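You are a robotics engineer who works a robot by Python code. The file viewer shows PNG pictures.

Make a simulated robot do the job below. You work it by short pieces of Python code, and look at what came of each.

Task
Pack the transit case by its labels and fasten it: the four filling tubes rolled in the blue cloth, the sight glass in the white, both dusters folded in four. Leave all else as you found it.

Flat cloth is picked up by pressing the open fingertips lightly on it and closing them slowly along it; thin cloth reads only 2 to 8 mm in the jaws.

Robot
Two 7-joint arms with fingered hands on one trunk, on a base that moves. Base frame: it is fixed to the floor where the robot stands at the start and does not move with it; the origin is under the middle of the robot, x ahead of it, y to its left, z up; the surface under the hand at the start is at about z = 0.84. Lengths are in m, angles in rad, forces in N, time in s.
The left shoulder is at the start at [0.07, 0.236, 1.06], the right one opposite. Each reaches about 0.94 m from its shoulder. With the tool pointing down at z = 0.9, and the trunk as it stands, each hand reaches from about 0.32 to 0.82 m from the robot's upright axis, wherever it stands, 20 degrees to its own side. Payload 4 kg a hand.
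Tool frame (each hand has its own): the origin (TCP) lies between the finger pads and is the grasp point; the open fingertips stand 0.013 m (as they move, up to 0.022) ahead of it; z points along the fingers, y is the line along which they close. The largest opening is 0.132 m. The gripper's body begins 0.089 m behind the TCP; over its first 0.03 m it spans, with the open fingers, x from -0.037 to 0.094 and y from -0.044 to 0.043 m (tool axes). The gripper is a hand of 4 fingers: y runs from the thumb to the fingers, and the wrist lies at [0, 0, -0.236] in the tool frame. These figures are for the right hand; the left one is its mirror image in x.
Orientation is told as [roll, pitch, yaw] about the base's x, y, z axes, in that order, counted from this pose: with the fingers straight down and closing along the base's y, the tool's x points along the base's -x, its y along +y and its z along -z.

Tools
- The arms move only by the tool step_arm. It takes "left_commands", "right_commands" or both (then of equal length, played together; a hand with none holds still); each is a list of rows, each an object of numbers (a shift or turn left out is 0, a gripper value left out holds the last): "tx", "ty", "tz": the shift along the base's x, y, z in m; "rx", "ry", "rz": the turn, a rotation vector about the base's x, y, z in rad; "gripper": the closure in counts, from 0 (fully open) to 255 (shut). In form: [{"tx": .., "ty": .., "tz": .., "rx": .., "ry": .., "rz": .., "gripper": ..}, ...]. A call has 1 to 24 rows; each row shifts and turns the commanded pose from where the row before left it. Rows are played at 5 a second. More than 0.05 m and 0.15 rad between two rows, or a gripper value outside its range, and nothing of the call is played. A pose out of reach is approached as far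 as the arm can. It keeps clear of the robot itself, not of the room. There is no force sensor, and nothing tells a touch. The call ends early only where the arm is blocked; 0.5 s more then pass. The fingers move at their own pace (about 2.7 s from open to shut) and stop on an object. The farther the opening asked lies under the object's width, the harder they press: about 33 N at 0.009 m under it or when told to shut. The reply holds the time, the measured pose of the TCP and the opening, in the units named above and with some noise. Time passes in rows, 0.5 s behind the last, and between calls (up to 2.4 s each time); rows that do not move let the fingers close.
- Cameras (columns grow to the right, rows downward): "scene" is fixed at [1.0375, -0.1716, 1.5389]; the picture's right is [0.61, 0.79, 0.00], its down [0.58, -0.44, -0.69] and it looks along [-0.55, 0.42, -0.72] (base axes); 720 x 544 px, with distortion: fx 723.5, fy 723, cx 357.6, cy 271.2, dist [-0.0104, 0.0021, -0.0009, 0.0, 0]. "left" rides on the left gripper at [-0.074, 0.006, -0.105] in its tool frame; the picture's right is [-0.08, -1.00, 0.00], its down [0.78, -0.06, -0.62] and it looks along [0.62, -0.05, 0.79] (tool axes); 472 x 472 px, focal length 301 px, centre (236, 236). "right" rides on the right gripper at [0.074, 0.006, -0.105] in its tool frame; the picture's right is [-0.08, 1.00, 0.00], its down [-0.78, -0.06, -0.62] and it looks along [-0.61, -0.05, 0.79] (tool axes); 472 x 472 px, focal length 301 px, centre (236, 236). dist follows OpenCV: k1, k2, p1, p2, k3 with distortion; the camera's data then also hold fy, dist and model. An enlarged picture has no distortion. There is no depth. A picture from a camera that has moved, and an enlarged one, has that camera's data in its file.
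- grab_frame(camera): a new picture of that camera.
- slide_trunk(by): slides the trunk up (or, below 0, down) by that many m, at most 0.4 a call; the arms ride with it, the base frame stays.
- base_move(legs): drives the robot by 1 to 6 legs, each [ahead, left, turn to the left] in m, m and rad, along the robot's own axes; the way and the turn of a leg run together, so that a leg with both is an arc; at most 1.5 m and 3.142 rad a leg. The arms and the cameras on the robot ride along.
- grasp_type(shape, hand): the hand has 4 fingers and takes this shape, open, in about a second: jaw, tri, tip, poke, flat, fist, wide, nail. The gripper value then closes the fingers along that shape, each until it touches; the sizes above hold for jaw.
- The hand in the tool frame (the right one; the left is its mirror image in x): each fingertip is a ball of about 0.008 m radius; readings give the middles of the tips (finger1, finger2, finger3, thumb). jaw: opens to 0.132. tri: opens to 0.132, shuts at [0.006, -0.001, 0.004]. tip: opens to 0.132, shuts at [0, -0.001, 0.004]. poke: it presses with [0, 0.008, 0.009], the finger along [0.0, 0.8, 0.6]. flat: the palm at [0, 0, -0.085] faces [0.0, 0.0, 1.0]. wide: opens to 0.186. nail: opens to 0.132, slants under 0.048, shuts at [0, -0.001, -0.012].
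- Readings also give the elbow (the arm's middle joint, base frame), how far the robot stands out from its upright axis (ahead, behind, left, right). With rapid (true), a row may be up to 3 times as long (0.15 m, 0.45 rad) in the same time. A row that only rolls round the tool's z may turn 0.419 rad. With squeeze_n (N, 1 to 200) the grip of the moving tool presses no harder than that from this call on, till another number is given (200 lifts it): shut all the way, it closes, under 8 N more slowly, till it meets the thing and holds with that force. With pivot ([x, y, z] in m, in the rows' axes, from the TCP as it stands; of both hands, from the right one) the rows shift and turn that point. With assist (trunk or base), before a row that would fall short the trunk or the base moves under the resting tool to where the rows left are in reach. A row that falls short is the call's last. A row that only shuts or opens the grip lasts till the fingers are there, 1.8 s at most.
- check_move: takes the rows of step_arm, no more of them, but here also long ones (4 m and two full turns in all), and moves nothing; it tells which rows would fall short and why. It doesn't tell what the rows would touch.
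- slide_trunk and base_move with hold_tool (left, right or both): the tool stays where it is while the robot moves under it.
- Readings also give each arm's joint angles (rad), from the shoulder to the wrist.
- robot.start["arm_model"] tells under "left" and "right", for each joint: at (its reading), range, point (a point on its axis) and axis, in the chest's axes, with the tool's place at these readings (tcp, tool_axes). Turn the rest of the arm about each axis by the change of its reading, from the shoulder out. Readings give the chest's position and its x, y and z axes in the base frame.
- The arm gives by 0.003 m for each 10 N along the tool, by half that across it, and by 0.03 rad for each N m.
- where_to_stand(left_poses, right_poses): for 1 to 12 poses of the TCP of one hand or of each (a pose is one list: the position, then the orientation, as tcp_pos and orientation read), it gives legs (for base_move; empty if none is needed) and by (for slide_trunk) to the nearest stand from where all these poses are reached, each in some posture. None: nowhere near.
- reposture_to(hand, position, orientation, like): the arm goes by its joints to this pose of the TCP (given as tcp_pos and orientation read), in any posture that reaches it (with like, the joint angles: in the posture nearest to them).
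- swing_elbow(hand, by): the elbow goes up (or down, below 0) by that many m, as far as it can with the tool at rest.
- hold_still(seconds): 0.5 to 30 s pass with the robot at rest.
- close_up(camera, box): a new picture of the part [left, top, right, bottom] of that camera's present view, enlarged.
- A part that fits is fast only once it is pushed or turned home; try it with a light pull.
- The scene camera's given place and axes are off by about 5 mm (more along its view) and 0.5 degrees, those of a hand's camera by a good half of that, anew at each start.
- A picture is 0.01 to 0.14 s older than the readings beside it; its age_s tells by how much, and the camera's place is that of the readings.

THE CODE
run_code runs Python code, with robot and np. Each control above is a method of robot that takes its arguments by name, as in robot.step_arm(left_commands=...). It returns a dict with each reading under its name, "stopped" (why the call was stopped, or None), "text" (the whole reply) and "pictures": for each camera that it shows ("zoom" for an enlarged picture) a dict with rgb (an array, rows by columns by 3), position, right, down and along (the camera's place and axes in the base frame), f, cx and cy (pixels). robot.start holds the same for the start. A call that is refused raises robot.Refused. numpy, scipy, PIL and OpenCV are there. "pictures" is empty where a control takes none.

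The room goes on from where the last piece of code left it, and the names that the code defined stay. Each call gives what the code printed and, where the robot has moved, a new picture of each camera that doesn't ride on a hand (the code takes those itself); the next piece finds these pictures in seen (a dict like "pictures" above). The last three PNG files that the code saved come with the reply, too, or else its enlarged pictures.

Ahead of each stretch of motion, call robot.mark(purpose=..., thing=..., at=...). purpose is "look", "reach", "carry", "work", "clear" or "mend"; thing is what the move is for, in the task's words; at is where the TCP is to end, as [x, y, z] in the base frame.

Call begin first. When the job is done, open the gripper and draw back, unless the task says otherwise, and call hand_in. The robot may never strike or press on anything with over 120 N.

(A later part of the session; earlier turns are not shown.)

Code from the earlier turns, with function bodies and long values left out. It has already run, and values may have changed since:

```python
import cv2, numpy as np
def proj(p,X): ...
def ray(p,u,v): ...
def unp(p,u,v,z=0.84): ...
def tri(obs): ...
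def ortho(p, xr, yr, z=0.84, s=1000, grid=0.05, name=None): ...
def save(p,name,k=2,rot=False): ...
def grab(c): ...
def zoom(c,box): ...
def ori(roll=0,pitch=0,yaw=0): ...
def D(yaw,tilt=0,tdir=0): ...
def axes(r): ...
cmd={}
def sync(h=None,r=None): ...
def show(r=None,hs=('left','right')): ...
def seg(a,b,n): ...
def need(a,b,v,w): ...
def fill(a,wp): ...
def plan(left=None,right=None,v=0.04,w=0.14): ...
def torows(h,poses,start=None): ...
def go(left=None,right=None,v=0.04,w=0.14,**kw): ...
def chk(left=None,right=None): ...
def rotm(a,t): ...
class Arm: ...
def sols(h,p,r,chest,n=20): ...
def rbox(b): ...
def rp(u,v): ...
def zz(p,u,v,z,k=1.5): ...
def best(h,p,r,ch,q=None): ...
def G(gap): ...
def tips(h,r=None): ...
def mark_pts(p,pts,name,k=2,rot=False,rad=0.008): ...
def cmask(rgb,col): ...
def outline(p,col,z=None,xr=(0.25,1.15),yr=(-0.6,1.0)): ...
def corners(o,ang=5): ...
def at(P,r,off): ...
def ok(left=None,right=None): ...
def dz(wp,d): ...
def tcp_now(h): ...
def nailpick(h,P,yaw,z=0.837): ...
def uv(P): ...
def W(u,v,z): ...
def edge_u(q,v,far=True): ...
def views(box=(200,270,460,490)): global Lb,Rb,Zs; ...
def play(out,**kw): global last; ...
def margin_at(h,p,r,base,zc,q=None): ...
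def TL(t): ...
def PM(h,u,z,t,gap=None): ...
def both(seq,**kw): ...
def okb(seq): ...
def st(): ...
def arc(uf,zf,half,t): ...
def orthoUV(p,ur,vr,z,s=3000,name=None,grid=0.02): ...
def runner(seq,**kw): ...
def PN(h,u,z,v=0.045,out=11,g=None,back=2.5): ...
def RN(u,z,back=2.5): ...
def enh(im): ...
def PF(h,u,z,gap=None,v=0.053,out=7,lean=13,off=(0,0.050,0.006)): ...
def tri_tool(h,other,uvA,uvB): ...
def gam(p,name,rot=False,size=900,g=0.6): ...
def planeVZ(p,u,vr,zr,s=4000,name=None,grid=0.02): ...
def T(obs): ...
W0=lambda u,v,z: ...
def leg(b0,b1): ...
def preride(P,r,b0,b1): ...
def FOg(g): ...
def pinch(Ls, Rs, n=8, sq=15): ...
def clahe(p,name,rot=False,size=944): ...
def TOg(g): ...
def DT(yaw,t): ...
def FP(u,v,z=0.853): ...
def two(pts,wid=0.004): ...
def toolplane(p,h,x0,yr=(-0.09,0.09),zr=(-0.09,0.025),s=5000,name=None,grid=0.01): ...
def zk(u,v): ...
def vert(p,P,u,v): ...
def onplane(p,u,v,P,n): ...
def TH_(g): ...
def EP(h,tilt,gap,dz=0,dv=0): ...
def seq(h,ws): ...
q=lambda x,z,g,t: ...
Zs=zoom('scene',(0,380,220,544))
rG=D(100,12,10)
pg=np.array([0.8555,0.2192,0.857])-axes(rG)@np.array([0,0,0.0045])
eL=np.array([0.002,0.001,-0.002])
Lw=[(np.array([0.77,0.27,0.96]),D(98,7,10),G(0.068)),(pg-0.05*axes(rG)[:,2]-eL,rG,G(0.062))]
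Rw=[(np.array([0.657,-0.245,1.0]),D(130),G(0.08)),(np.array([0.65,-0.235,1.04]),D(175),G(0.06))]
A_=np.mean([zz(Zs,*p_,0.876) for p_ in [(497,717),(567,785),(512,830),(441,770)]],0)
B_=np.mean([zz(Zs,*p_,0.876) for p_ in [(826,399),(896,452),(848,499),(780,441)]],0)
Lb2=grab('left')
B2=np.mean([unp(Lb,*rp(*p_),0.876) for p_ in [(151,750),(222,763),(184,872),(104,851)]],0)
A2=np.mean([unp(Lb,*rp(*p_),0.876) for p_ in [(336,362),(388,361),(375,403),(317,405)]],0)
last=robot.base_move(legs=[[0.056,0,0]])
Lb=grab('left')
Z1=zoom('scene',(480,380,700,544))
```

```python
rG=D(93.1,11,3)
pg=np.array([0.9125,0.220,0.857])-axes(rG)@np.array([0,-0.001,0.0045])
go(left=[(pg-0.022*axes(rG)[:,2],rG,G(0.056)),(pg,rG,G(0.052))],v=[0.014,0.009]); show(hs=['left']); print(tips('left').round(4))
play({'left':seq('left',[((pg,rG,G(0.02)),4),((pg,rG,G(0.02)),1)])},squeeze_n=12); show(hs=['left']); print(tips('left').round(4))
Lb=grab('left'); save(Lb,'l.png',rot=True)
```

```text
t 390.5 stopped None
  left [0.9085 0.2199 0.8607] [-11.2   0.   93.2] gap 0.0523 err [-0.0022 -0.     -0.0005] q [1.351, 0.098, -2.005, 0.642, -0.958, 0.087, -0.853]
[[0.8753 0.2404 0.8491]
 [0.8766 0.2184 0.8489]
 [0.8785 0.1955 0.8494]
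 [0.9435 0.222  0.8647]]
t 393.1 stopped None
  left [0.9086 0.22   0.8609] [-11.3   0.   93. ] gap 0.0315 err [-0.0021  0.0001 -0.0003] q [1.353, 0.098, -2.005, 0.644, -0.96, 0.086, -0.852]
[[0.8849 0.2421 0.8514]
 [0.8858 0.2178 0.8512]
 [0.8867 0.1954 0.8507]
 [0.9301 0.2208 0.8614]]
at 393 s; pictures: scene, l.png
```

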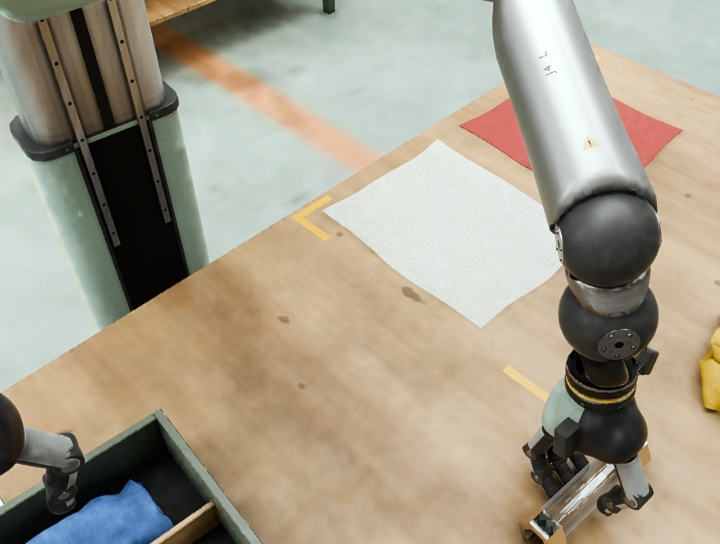

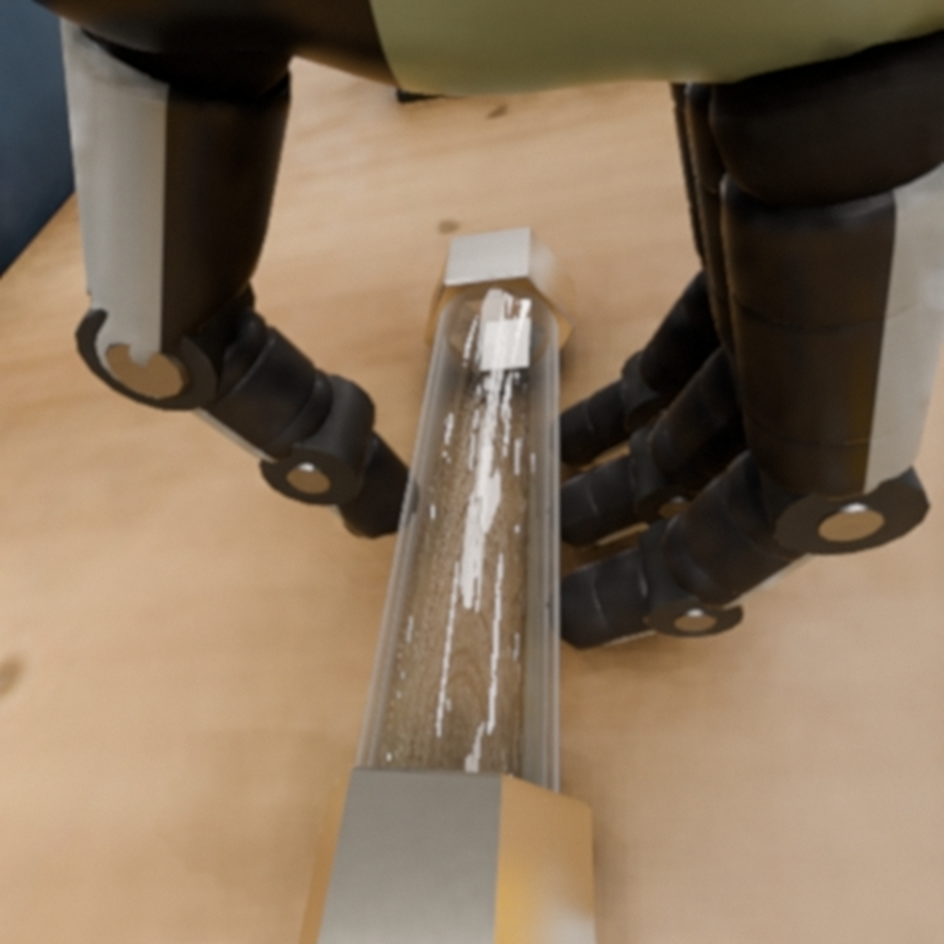

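```python
O=np.array([0.3675,0.3895,0]); yw=5.7; ub=np.array([np.cos(np.radians(yw)),np.sin(np.radians(yw)),0]); vb=np.cross([0,0,1],ub)
rP=D(90+yw,11,yw); off=pg-np.array([0.9125,0.220,0.857])
pP=W(0.125,0,0.859)+off
robot.mark(purpose='carry',thing='sight glass',at=list(pP))
Lw=[(pg+[-0.004,0,0.02],rG),(pg+[-0.03,0.012,0.055],rG),(np.array([0.58,0.365,0.925]),rP),(pP+[0.012,-0.004,0.04],rP),(pP+[0,0,0.022],rP)]
print(ok(left=Lw+[(pP,rP)]))
go(left=Lw,v=[0.01,0.022,0.035,0.025,0.011]); show(hs=['left'])
Lb=grab('left'); save(Lb,'l.png',rot=True)
Zs=zoom('scene',(300,110,620,350)); save(Zs,'z.png',k=1.5)
```

```text
True
t 398.6 stopped None
  left [0.4864 0.4028 0.8868] [-10.8   0.1  95.6] gap 0.0302 err [-0.0036  0.001   0.0016] q [1.306, 1.382, -2.129, 2.365, -0.799, -0.733, -0.77]
at 399 s; pictures: scene, l.png, z.png
```

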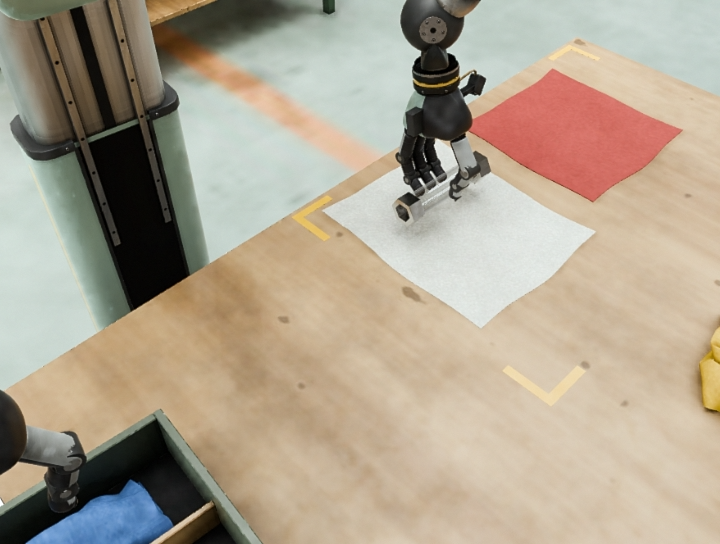

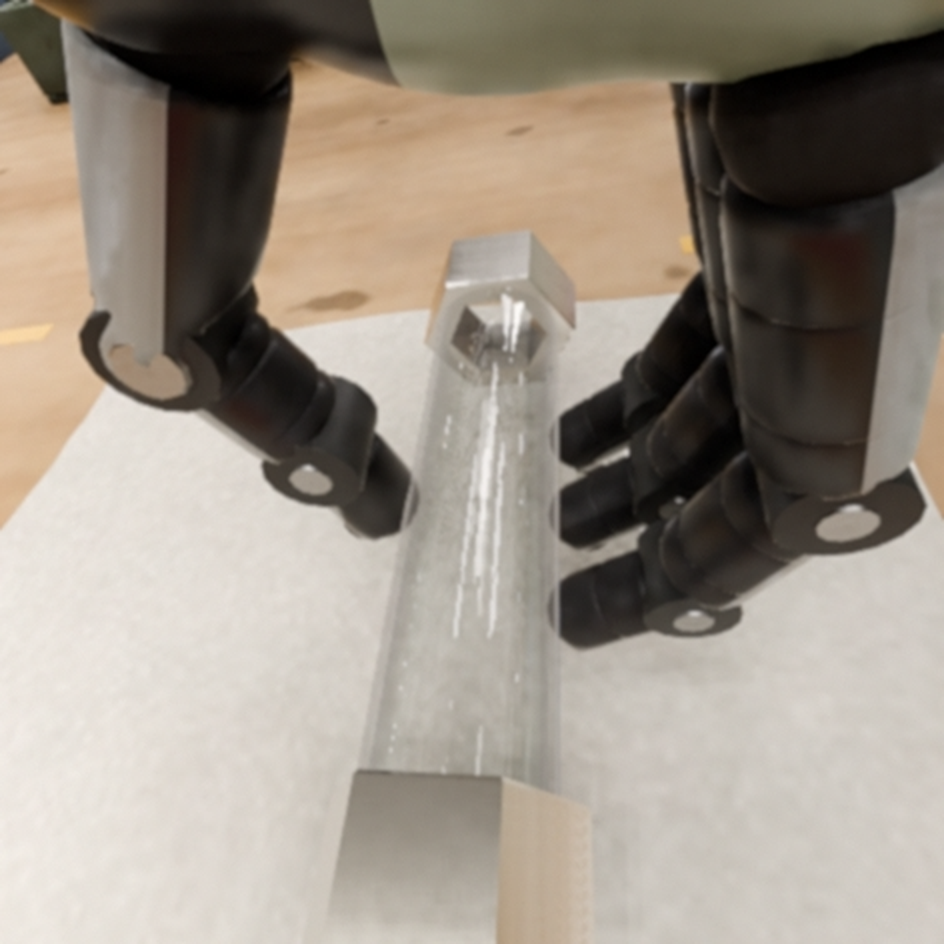

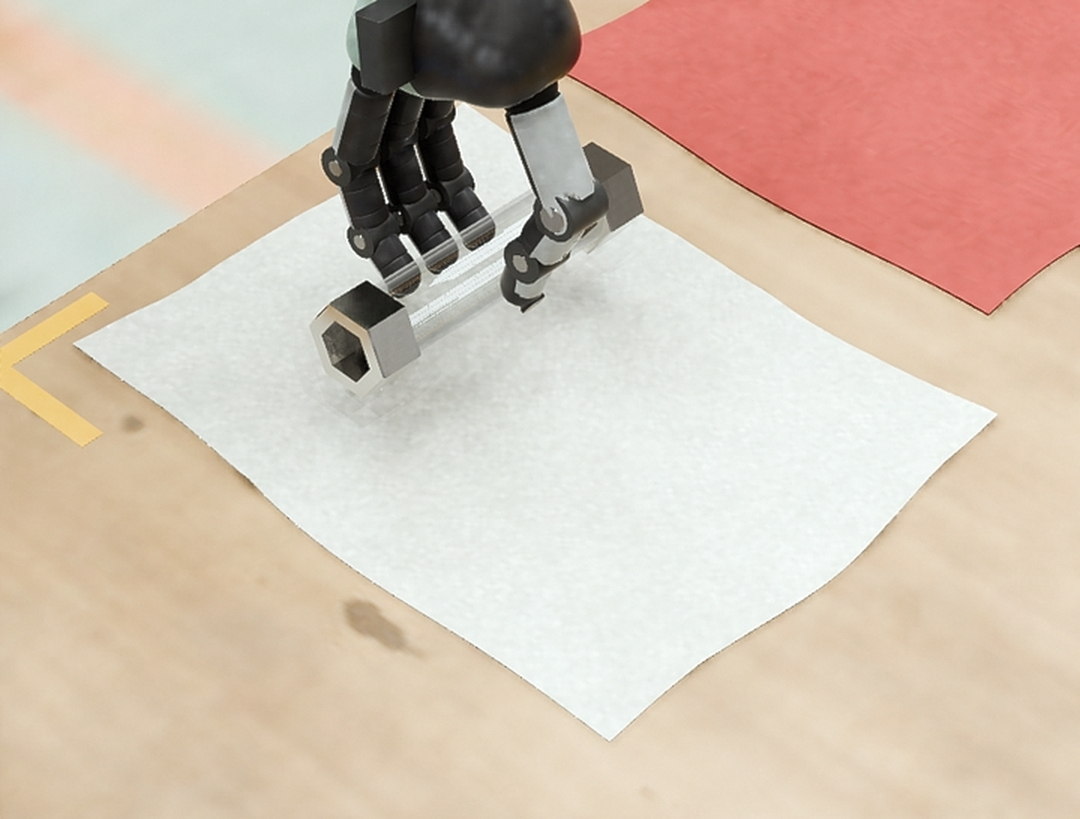

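```python
pP2=pP+np.array([0.002,0,-0.0022])
go(left=[(pP2+[0,0,0.007],rP),(pP2,rP)],v=[0.008,0.004]); show(hs=['left'])
robot.mark(purpose='clear',thing='sight glass',at=list(pP2+[0,0,0.06]))
r2=D(90+yw,6,yw)
play({'left':seq('left',[((pP2+[0,0,0.001],D(90+yw,9,yw),G(0.043)),2),((pP2+[0,0,0.003],r2,G(0.058)),2),((pP2+[0,0,0.05],D(90+yw,2,yw),G(0.058)),3)])},squeeze_n=15)
b0=np.array(last['robot x, y, heading']); b1=np.array([0.045,0.365,0.1])
Pl=W(0.014,0.105,0.925); Pr=W(0.014,-0.105,0.94)
pr_,rr_=preride(Pr,D(180+yw),b0,b1); print(pr_)
robot.mark(purpose='reach',thing='white cloth',at=list(Pl))
Lw=[(W(0.05,0.12,0.935),D(yw),G(0.034))]; Rw=[(pr_,rr_,G(0.034))]
print(ok(left=Lw,right=Rw))
go(left=Lw,right=Rw,v=0.035,w=0.148); show()
print(leg(b0,b1))
Zs=zoom('scene',(300,110,620,350)); save(Zs,'z.png',k=1.5)
```

```text
t 400.0 stopped None
  left [0.4903 0.4019 0.8625] [-10.9   0.1  95.6] gap 0.0302 err [-0.0017  0.0001  0.0015] q [1.248, 1.337, -2.143, 2.299, -0.7, -0.744, -0.827]
[ 0.5354 -0.0384  0.94  ]
True
t 405.0 stopped None
  left [0.4032 0.5137 0.9352] [-0.3  0.4  5.7] gap 0.0346 err [-0.0021 -0.0002  0.0002] q [1.415, 1.876, -2.0, 2.363, -1.108, -0.36, -2.655]
  right [ 0.535  -0.0353  0.943 ] [   0.     0.2 -179.9] gap 0.0333 err [-0.0004  0.0031  0.003 ] q [1.665, 0.422, -2.142, 2.248, -1.089, -0.258, -1.4]
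[-0.149848754654162, 0.29450820146236467, 0.092]
at 405 s; pictures: scene, z.png
```

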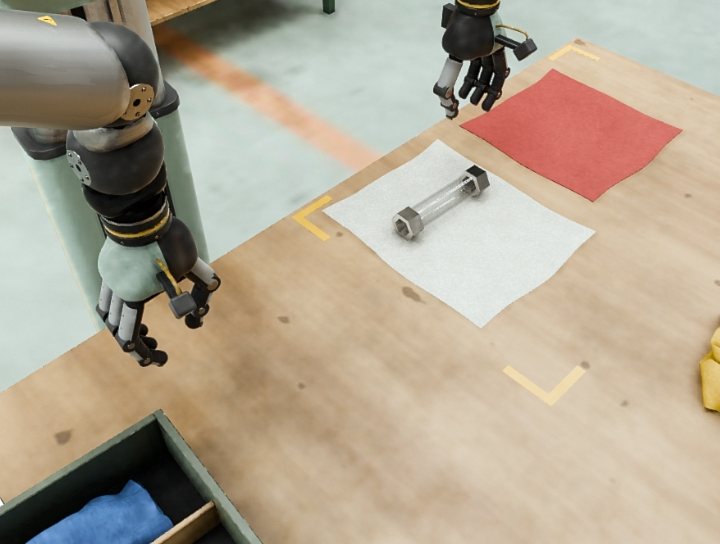

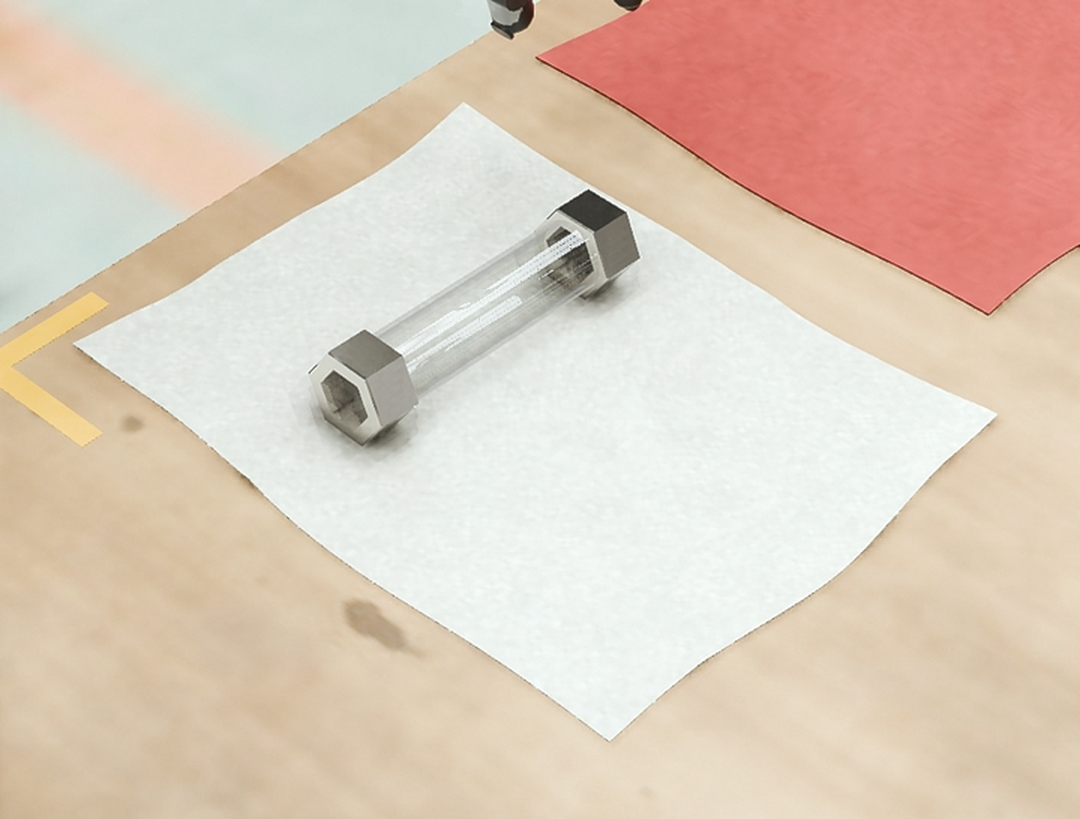

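```python
orthoUV(Zs,(-0.02,0.32),(-0.15,0.15),0.839,s=3000,name='z.png',grid=0.02)
print([uv(zz(Zs,*p_,0.839)).round(4) for p_ in [(74,344),(464,103),(997,414),(609,741)]])
print(uv(np.mean([zz(Zs,*p_,0.878) for p_ in [(364,330),(402,354),(366,378),(328,353)]],0)),uv(np.mean([zz(Zs,*p_,0.878) for p_ in [(589,190),(626,211),(596,231),(558,209)]],0)))
last=robot.base_move(legs=[leg(b0,b1)],hold_tool='left'); print(last['stopped'],last['robot x, y, heading']); sync(); show()
Rb=grab('right'); save(Rb,'r.png',rot=True); Lb=grab('left'); save(Lb,'l.png',rot=True)
```

```text
[array([ 0.0004, -0.1247]), array([-0.0025,  0.1261]), array([0.2972, 0.1283]), array([ 0.3005, -0.1252])]
[ 0.1193 -0.0704] [0.1218 0.0676]
None [0.034, 0.3579, 0.097]
t 412.1 stopped None
  left [0.4021 0.511  0.9351] [-0.1  0.3  6.1] gap 0.0346 err [0. 0. 0.] q [1.457, 0.539, -1.876, 2.091, -1.297, -0.262, -1.602]
  right [0.3788 0.2782 0.9431] [  -0.1    0.2 -174.6] gap 0.0333 err [0. 0. 0.] q [1.665, 0.421, -2.142, 2.255, -1.093, -0.262, -1.393]
at 412 s; pictures: scene, z.png, r.png, l.png
```

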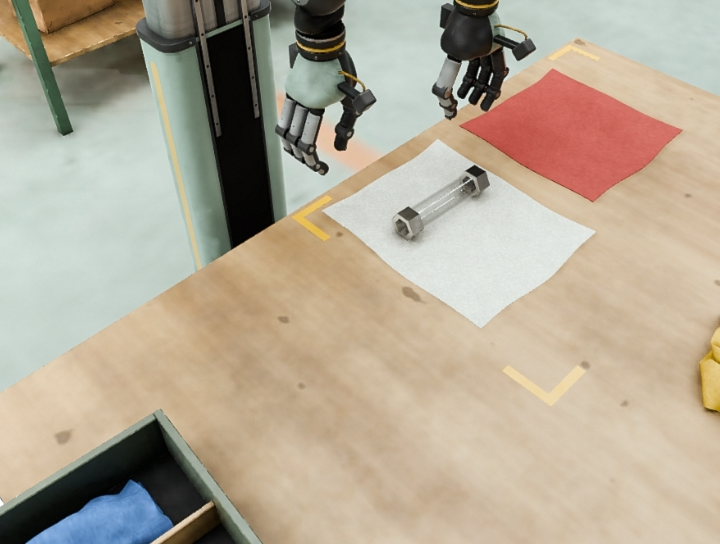

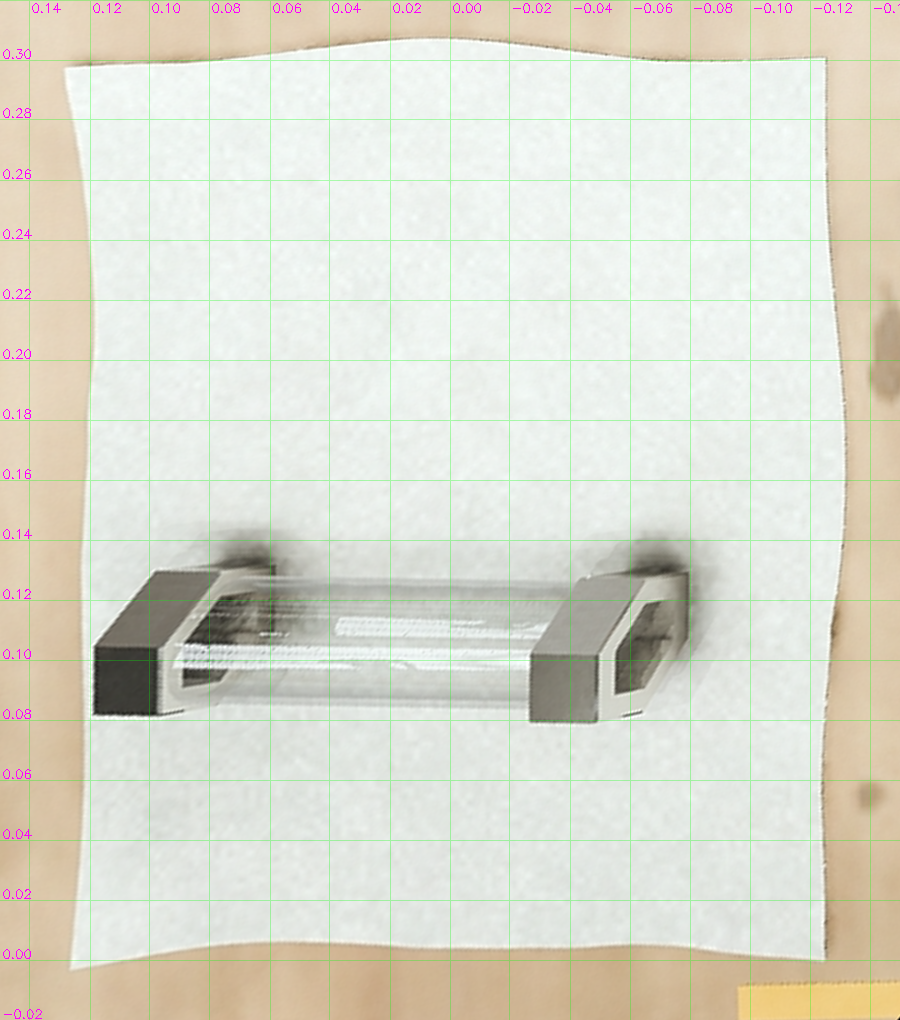

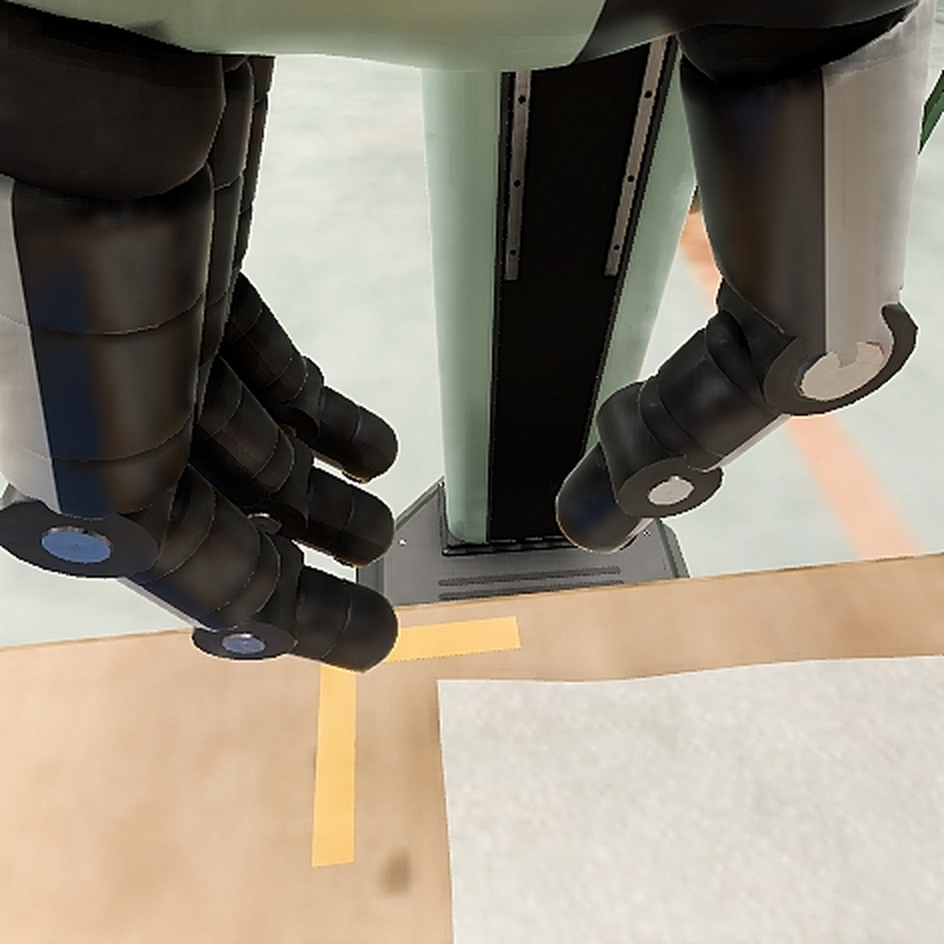

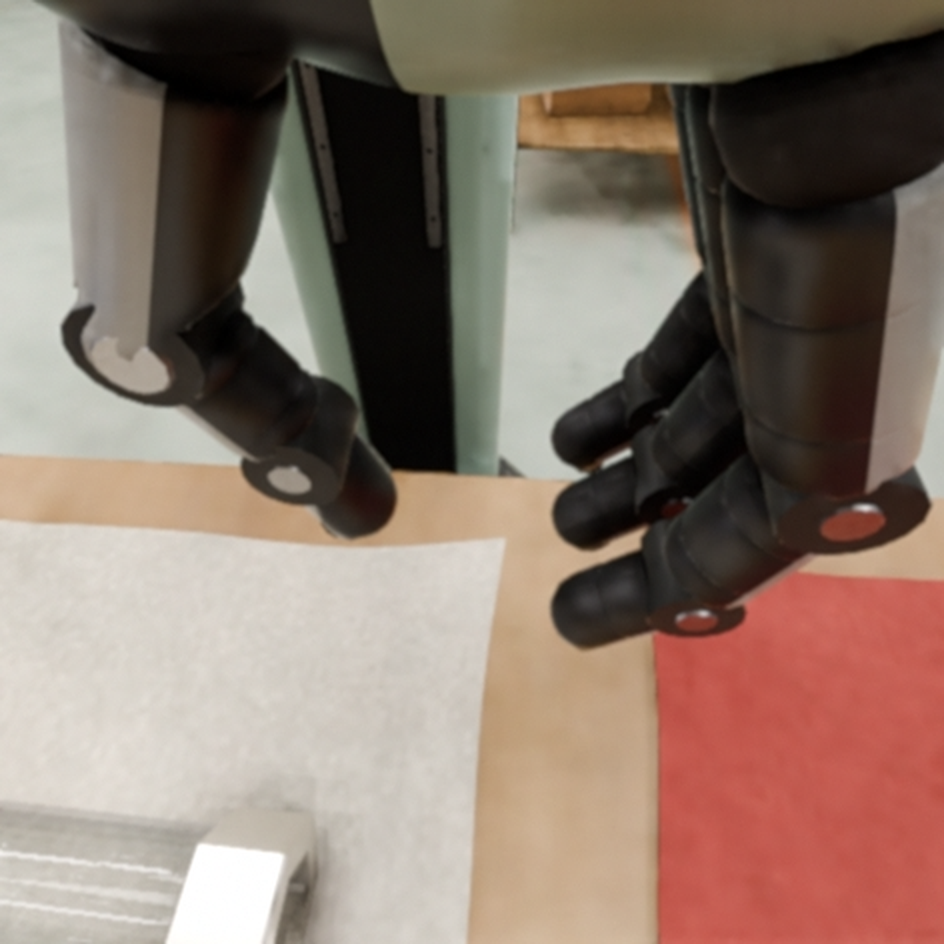

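```python
print(uv(unp(Rb,*rp(438,680),0.839)),uv(unp(Lb,*rp(503,539),0.839)))
rl=DT(yw,1.5); rr=DT(180+yw,1.5)
l0=W(0.016,0.1125,0.8505); r0=W(0.017,-0.1125,0.8505)
robot.mark(purpose='reach',thing='white cloth',at=list(l0))
go(left=[(l0+[0,0,0.016],rl,G(0.031))],right=[(r0+[0,0,0.016],rr,G(0.031))],v=0.02,squeeze_n=15)
el=np.array(last['left_tcp_pos'])-cmd['left'][0]; er=np.array(last['right_tcp_pos'])-cmd['right'][0]; print(el,er)
l0=l0-el-[0,0,0.001]; r0=r0-er-[0,0,0.001]
go(left=[(l0,rl)],right=[(r0,rr)],v=0.007)
show()
for h in('left','right'): print(uv(tips(h)).round(4).tolist(),tips(h)[:,2].round(4))
gam(zoom('left',rbox((260,380,700,740))),'l.png',True,size=800,g=0.8)
gam(zoom('right',rbox((260,380,700,740))),'r.png',True,size=800,g=0.8)
```

```text
[ 0.0025 -0.1248] [-0.0057  0.1281]
[-0.0002  0.0022  0.0012] [0.0005 0.0018 0.0007]
t 415.3 stopped None
  left [0.373  0.5015 0.8543] [ 0.9 -0.1  5.5] gap 0.0324 err [0.0005 0.0006 0.006 ] q [1.335, 0.45, -2.033, 1.986, -1.138, -0.421, -1.646]
  right [0.3966 0.2797 0.8549] [   0.9    0.1 -174.1] gap 0.0324 err [0.0015 0.0022 0.0061] q [1.482, 0.367, -2.225, 2.002, -0.976, -0.351, -1.587]
[[0.0391, 0.1346], [0.0168, 0.1346], [-0.006, 0.1347], [0.0168, 0.0862]] [0.8493 0.8494 0.8502 0.8511]
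[[0.0408, -0.1362], [0.0178, -0.1364], [-0.0049, -0.1368], [0.0178, -0.0864]] [0.8503 0.8505 0.8502 0.852 ]
at 415 s; pictures: scene, l.png, r.png
```

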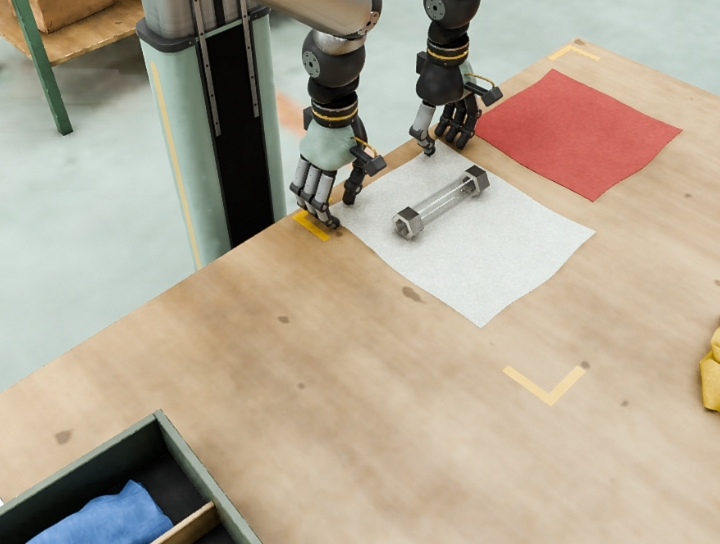

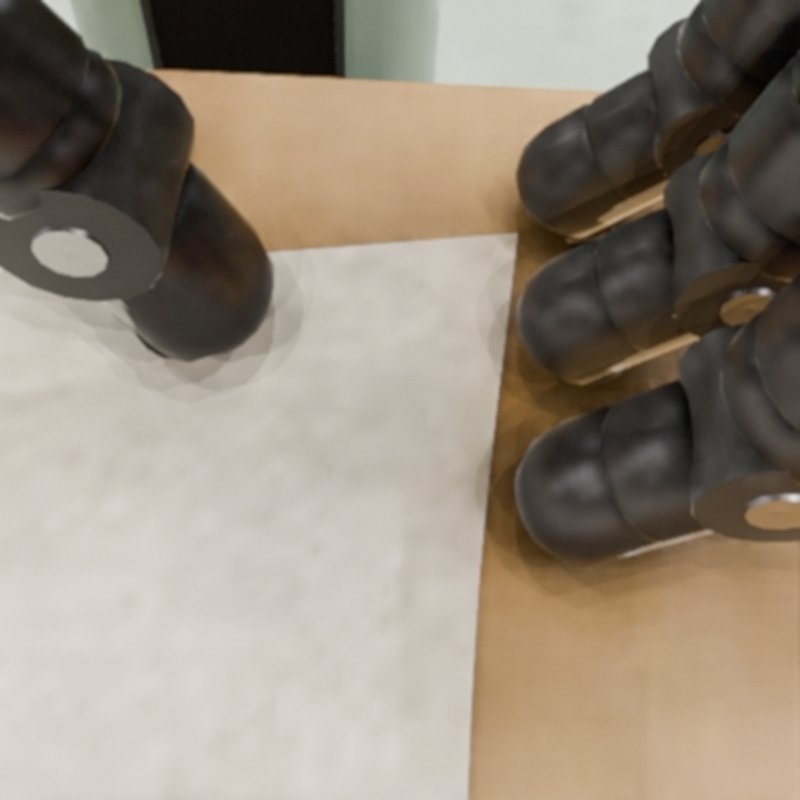

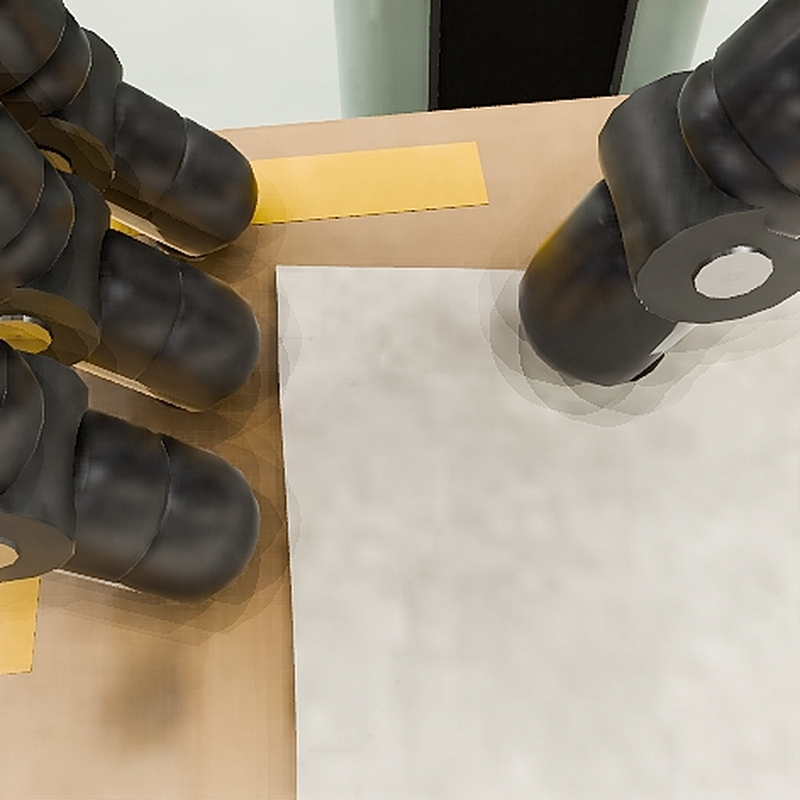

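```python
rl=DT(yw,-1.5); rr=DT(180+yw,-1.5)
l1=l0+[0,0,-0.0005]; r1=r0+[0,0,-0.001]
play({'left':seq('left',[((l1,rl,G(0.031)),1)]),'right':seq('right',[((r1,rr,G(0.031)),1)])},squeeze_n=15)
for h in('left','right'): print(uv(tips(h)).round(4).tolist(),tips(h)[:,2].round(4))
pinch((l1-0.008*vb,rl),(r1+0.008*vb,rr),n=7)
show()
for h in('left','right'): print(uv(tips(h)).round(4).tolist(),tips(h)[:,2].round(4))
gam(zoom('left',rbox((260,380,700,740))),'l.png',True,size=800,g=0.9)
gam(zoom('right',rbox((260,380,700,740))),'r.png',True,size=800,g=0.9)
```

```text
[[0.0402, 0.1336], [0.0174, 0.1337], [-0.0057, 0.1335], [0.0172, 0.0852]] [0.8501 0.8492 0.8496 0.8515]
[[0.0408, -0.1363], [0.0183, -0.1362], [-0.0053, -0.1367], [0.0174, -0.0874]] [0.8493 0.8493 0.8489 0.8505]
t 418.3 stopped None
  left [0.3748 0.4956 0.8527] [-1.1 -0.2  5.6] gap 0.0056 err [0.0015 0.0027 0.0049] q [1.328, 0.468, -2.028, 1.99, -1.105, -0.428, -1.676]
  right [0.3955 0.2846 0.8522] [  -1.1    0.1 -174.1] gap 0.0059 err [ 0.0012 -0.0008  0.0044] q [1.459, 0.401, -2.201, 2.007, -0.962, -0.367, -1.625]
[[0.0409, 0.1093], [0.0181, 0.1152], [-0.0053, 0.1113], [0.0177, 0.1024]] [0.8499 0.8493 0.8506 0.8537]
[[0.0401, -0.1122], [0.0176, -0.117], [-0.0049, -0.1118], [0.017, -0.1042]] [0.8502 0.8492 0.8503 0.8534]
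at 418 s; pictures: scene, l.png, r.png
```

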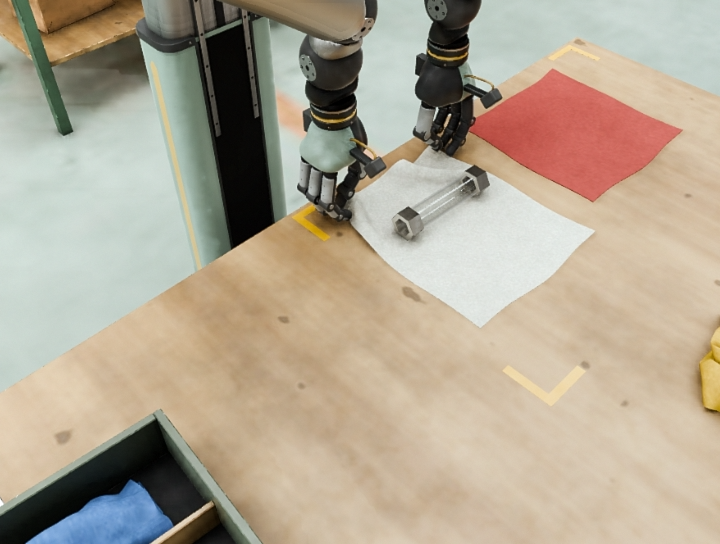

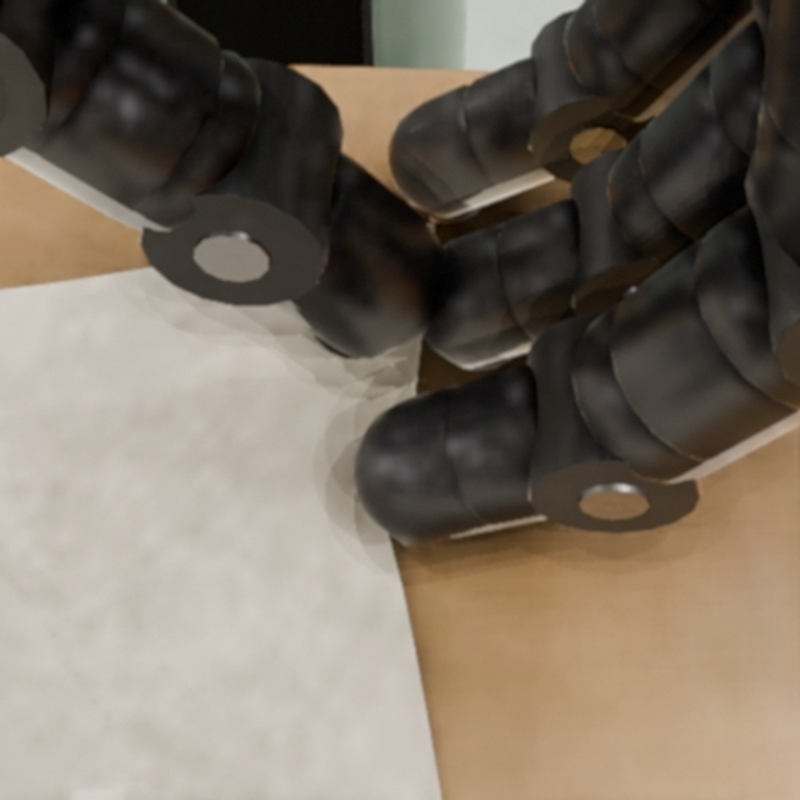

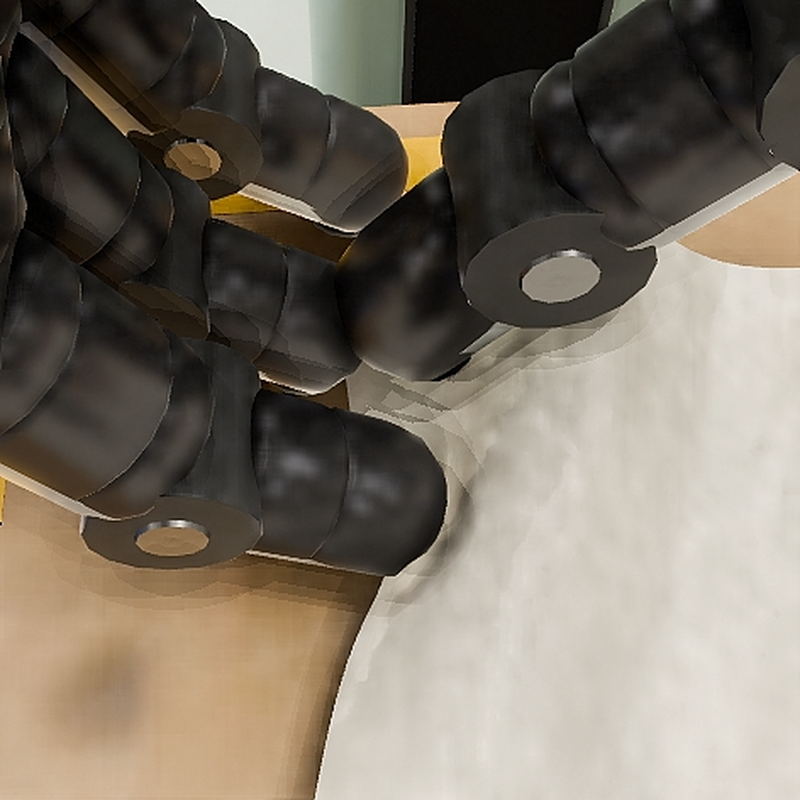

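```python
robot.mark(purpose='mend',thing='white cloth',at=list(l0))
rl=DT(yw,2); rr=DT(180+yw,2)
play({'left':seq('left',[((l1-0.008*vb+[0,0,0.012],rl,255),1),((l0-0.003*vb+[0,0,0.016],rl,G(0.031)),3)]),'right':seq('right',[((r1+0.008*vb+[0,0,0.012],rr,255),1),((r0+0.003*vb+[0,0,0.016],rr,G(0.031)),3)])},squeeze_n=15)
show()
Lb=zoom('left',rbox((130,330,730,830))); Rb=zoom('right',rbox((230,330,830,830)))
orthoUV(Lb,(-0.02,0.06),(0.03,0.16),0.839,s=6000,name='l.png',grid=0.01); orthoUV(Rb,(-0.02,0.06),(-0.16,-0.03),0.839,s=6000,name='r.png',grid=0.01)
Zs=zoom('scene',(290,100,530,280)); save(Zs,'z.png',k=1.3)
```

```text
t 419.9 stopped None
  left [0.372  0.4985 0.8661] [ 1.8 -0.3  5.5] gap 0.0297 err [-0.0008  0.0006  0.0018] q [1.358, 0.435, -2.021, 2.016, -1.187, -0.41, -1.59]
  right [0.3939 0.2816 0.8657] [   2.    -0.2 -174.1] gap 0.0296 err [-0.0009  0.0011  0.0009] q [1.489, 0.367, -2.189, 2.028, -1.04, -0.34, -1.55]
at 420 s; pictures: scene, l.png, r.png, z.png
```

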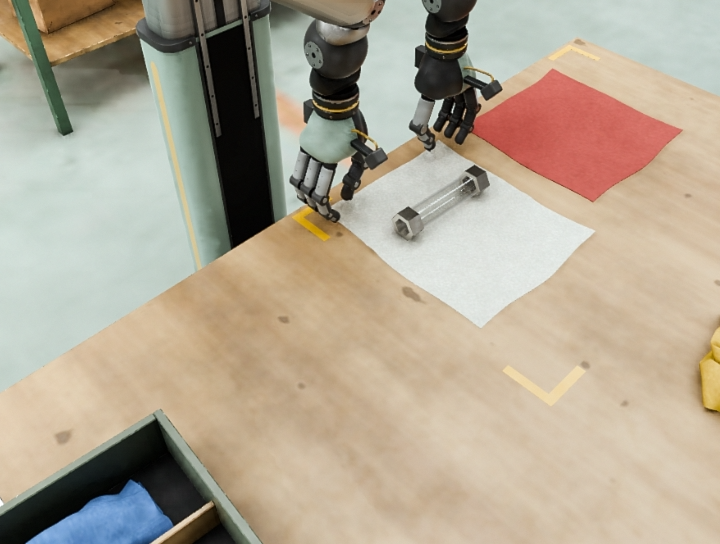

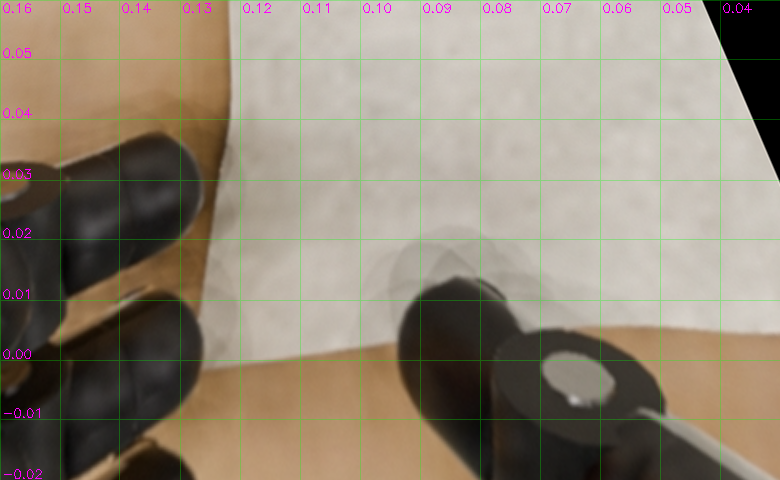

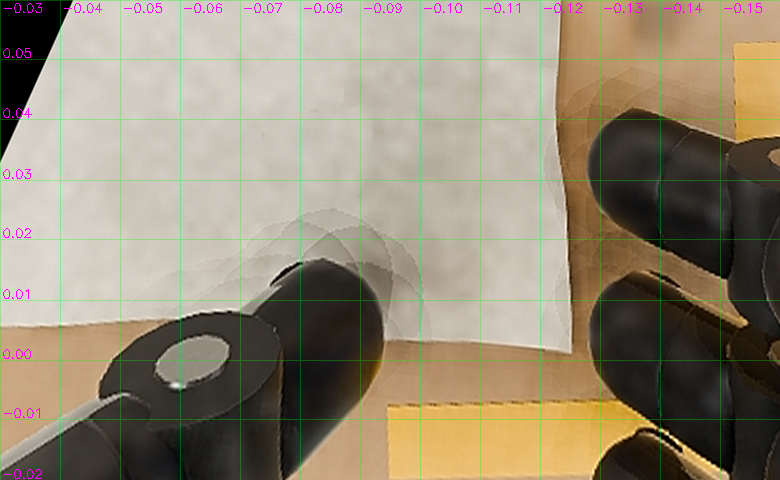

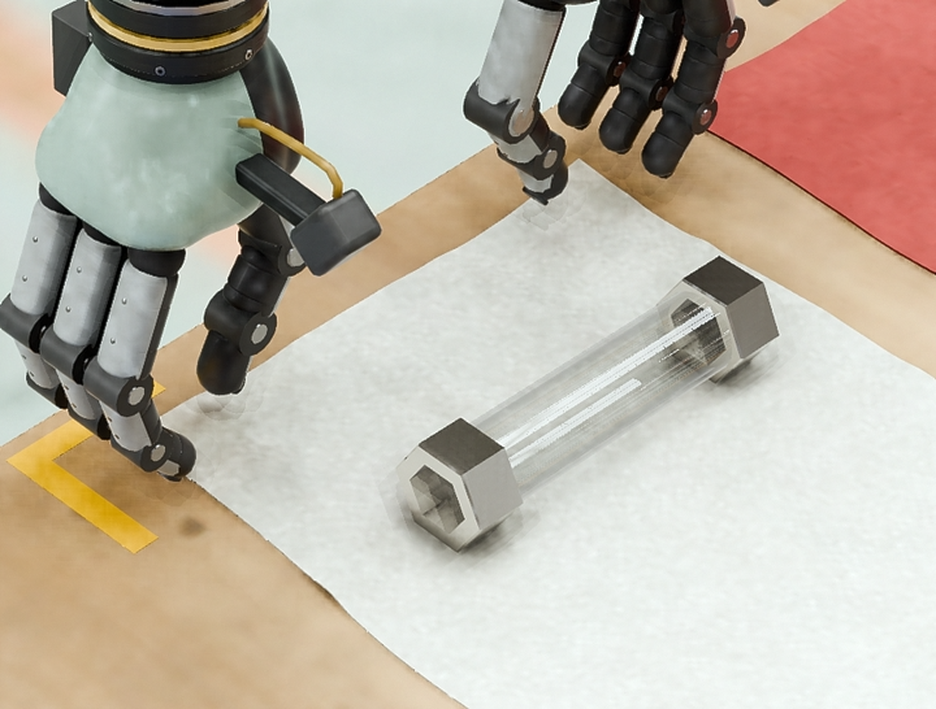

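```python
def SC(h,tp,yaw,tilt,gap):
    r=DT(yaw,tilt); return (at(tp,r,[0,-gap/2-0.0095,0.0037]),r,G(gap))
tl=W(0.017,0.0835,0.8438)-np.array([0,0.0005,0]); tr=W(0.018,-0.0835,0.8440)-np.array([0,0.001,0])
robot.mark(purpose='reach',thing='white cloth',at=list(tl))
play({'left':seq('left',[(SC('left',tl,yw,1.5,0.034),3)]),'right':seq('right',[(SC('right',tr,180+yw,1.5,0.034),3)])},squeeze_n=15)
for h in('left','right'): print(uv(tips(h)).round(4).tolist(),tips(h)[:,2].round(4))
play({'left':seq('left',[(SC('left',tl,yw,3,0.018),4)]),'right':seq('right',[(SC('right',tr,180+yw,3,0.018),4)])},squeeze_n=15)
show()
for h in('left','right'): print(uv(tips(h)).round(4).tolist(),tips(h)[:,2].round(4))
gam(zoom('left',rbox((260,380,700,740))),'l.png',True,size=800,g=0.9)
gam(zoom('right',rbox((260,380,700,740))),'r.png',True,size=800,g=0.9)
```

```text
[[0.0398, 0.1317], [0.0171, 0.132], [-0.0055, 0.132], [0.016, 0.0825]] [0.8492 0.8491 0.8491 0.8505]
[[0.0383, -0.1315], [0.0164, -0.1313], [-0.0079, -0.1321], [0.015, -0.0832]] [0.8489 0.8492 0.8491 0.8513]
t 422.4 stopped None
  left [0.3741 0.4932 0.8515] [ 2.9 -0.3  5.8] gap 0.0149 err [-0.0002  0.0012  0.003 ] q [1.328, 0.393, -2.028, 1.962, -1.189, -0.421, -1.587]
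  right [0.3956 0.2895 0.8508] [   3.2   -0.1 -174.2] gap 0.0165 err [0.0001 0.0005 0.0021] q [1.454, 0.316, -2.189, 1.967, -1.051, -0.344, -1.541]
[[0.0403, 0.1131], [0.0165, 0.1133], [-0.0057, 0.1139], [0.0171, 0.0962]] [0.8486 0.8491 0.8499 0.8519]
[[0.0409, -0.1134], [0.0177, -0.1135], [-0.0047, -0.1135], [0.0185, -0.095]] [0.8479 0.8478 0.8482 0.8525]
at 423 s; pictures: scene, l.png, r.png
```

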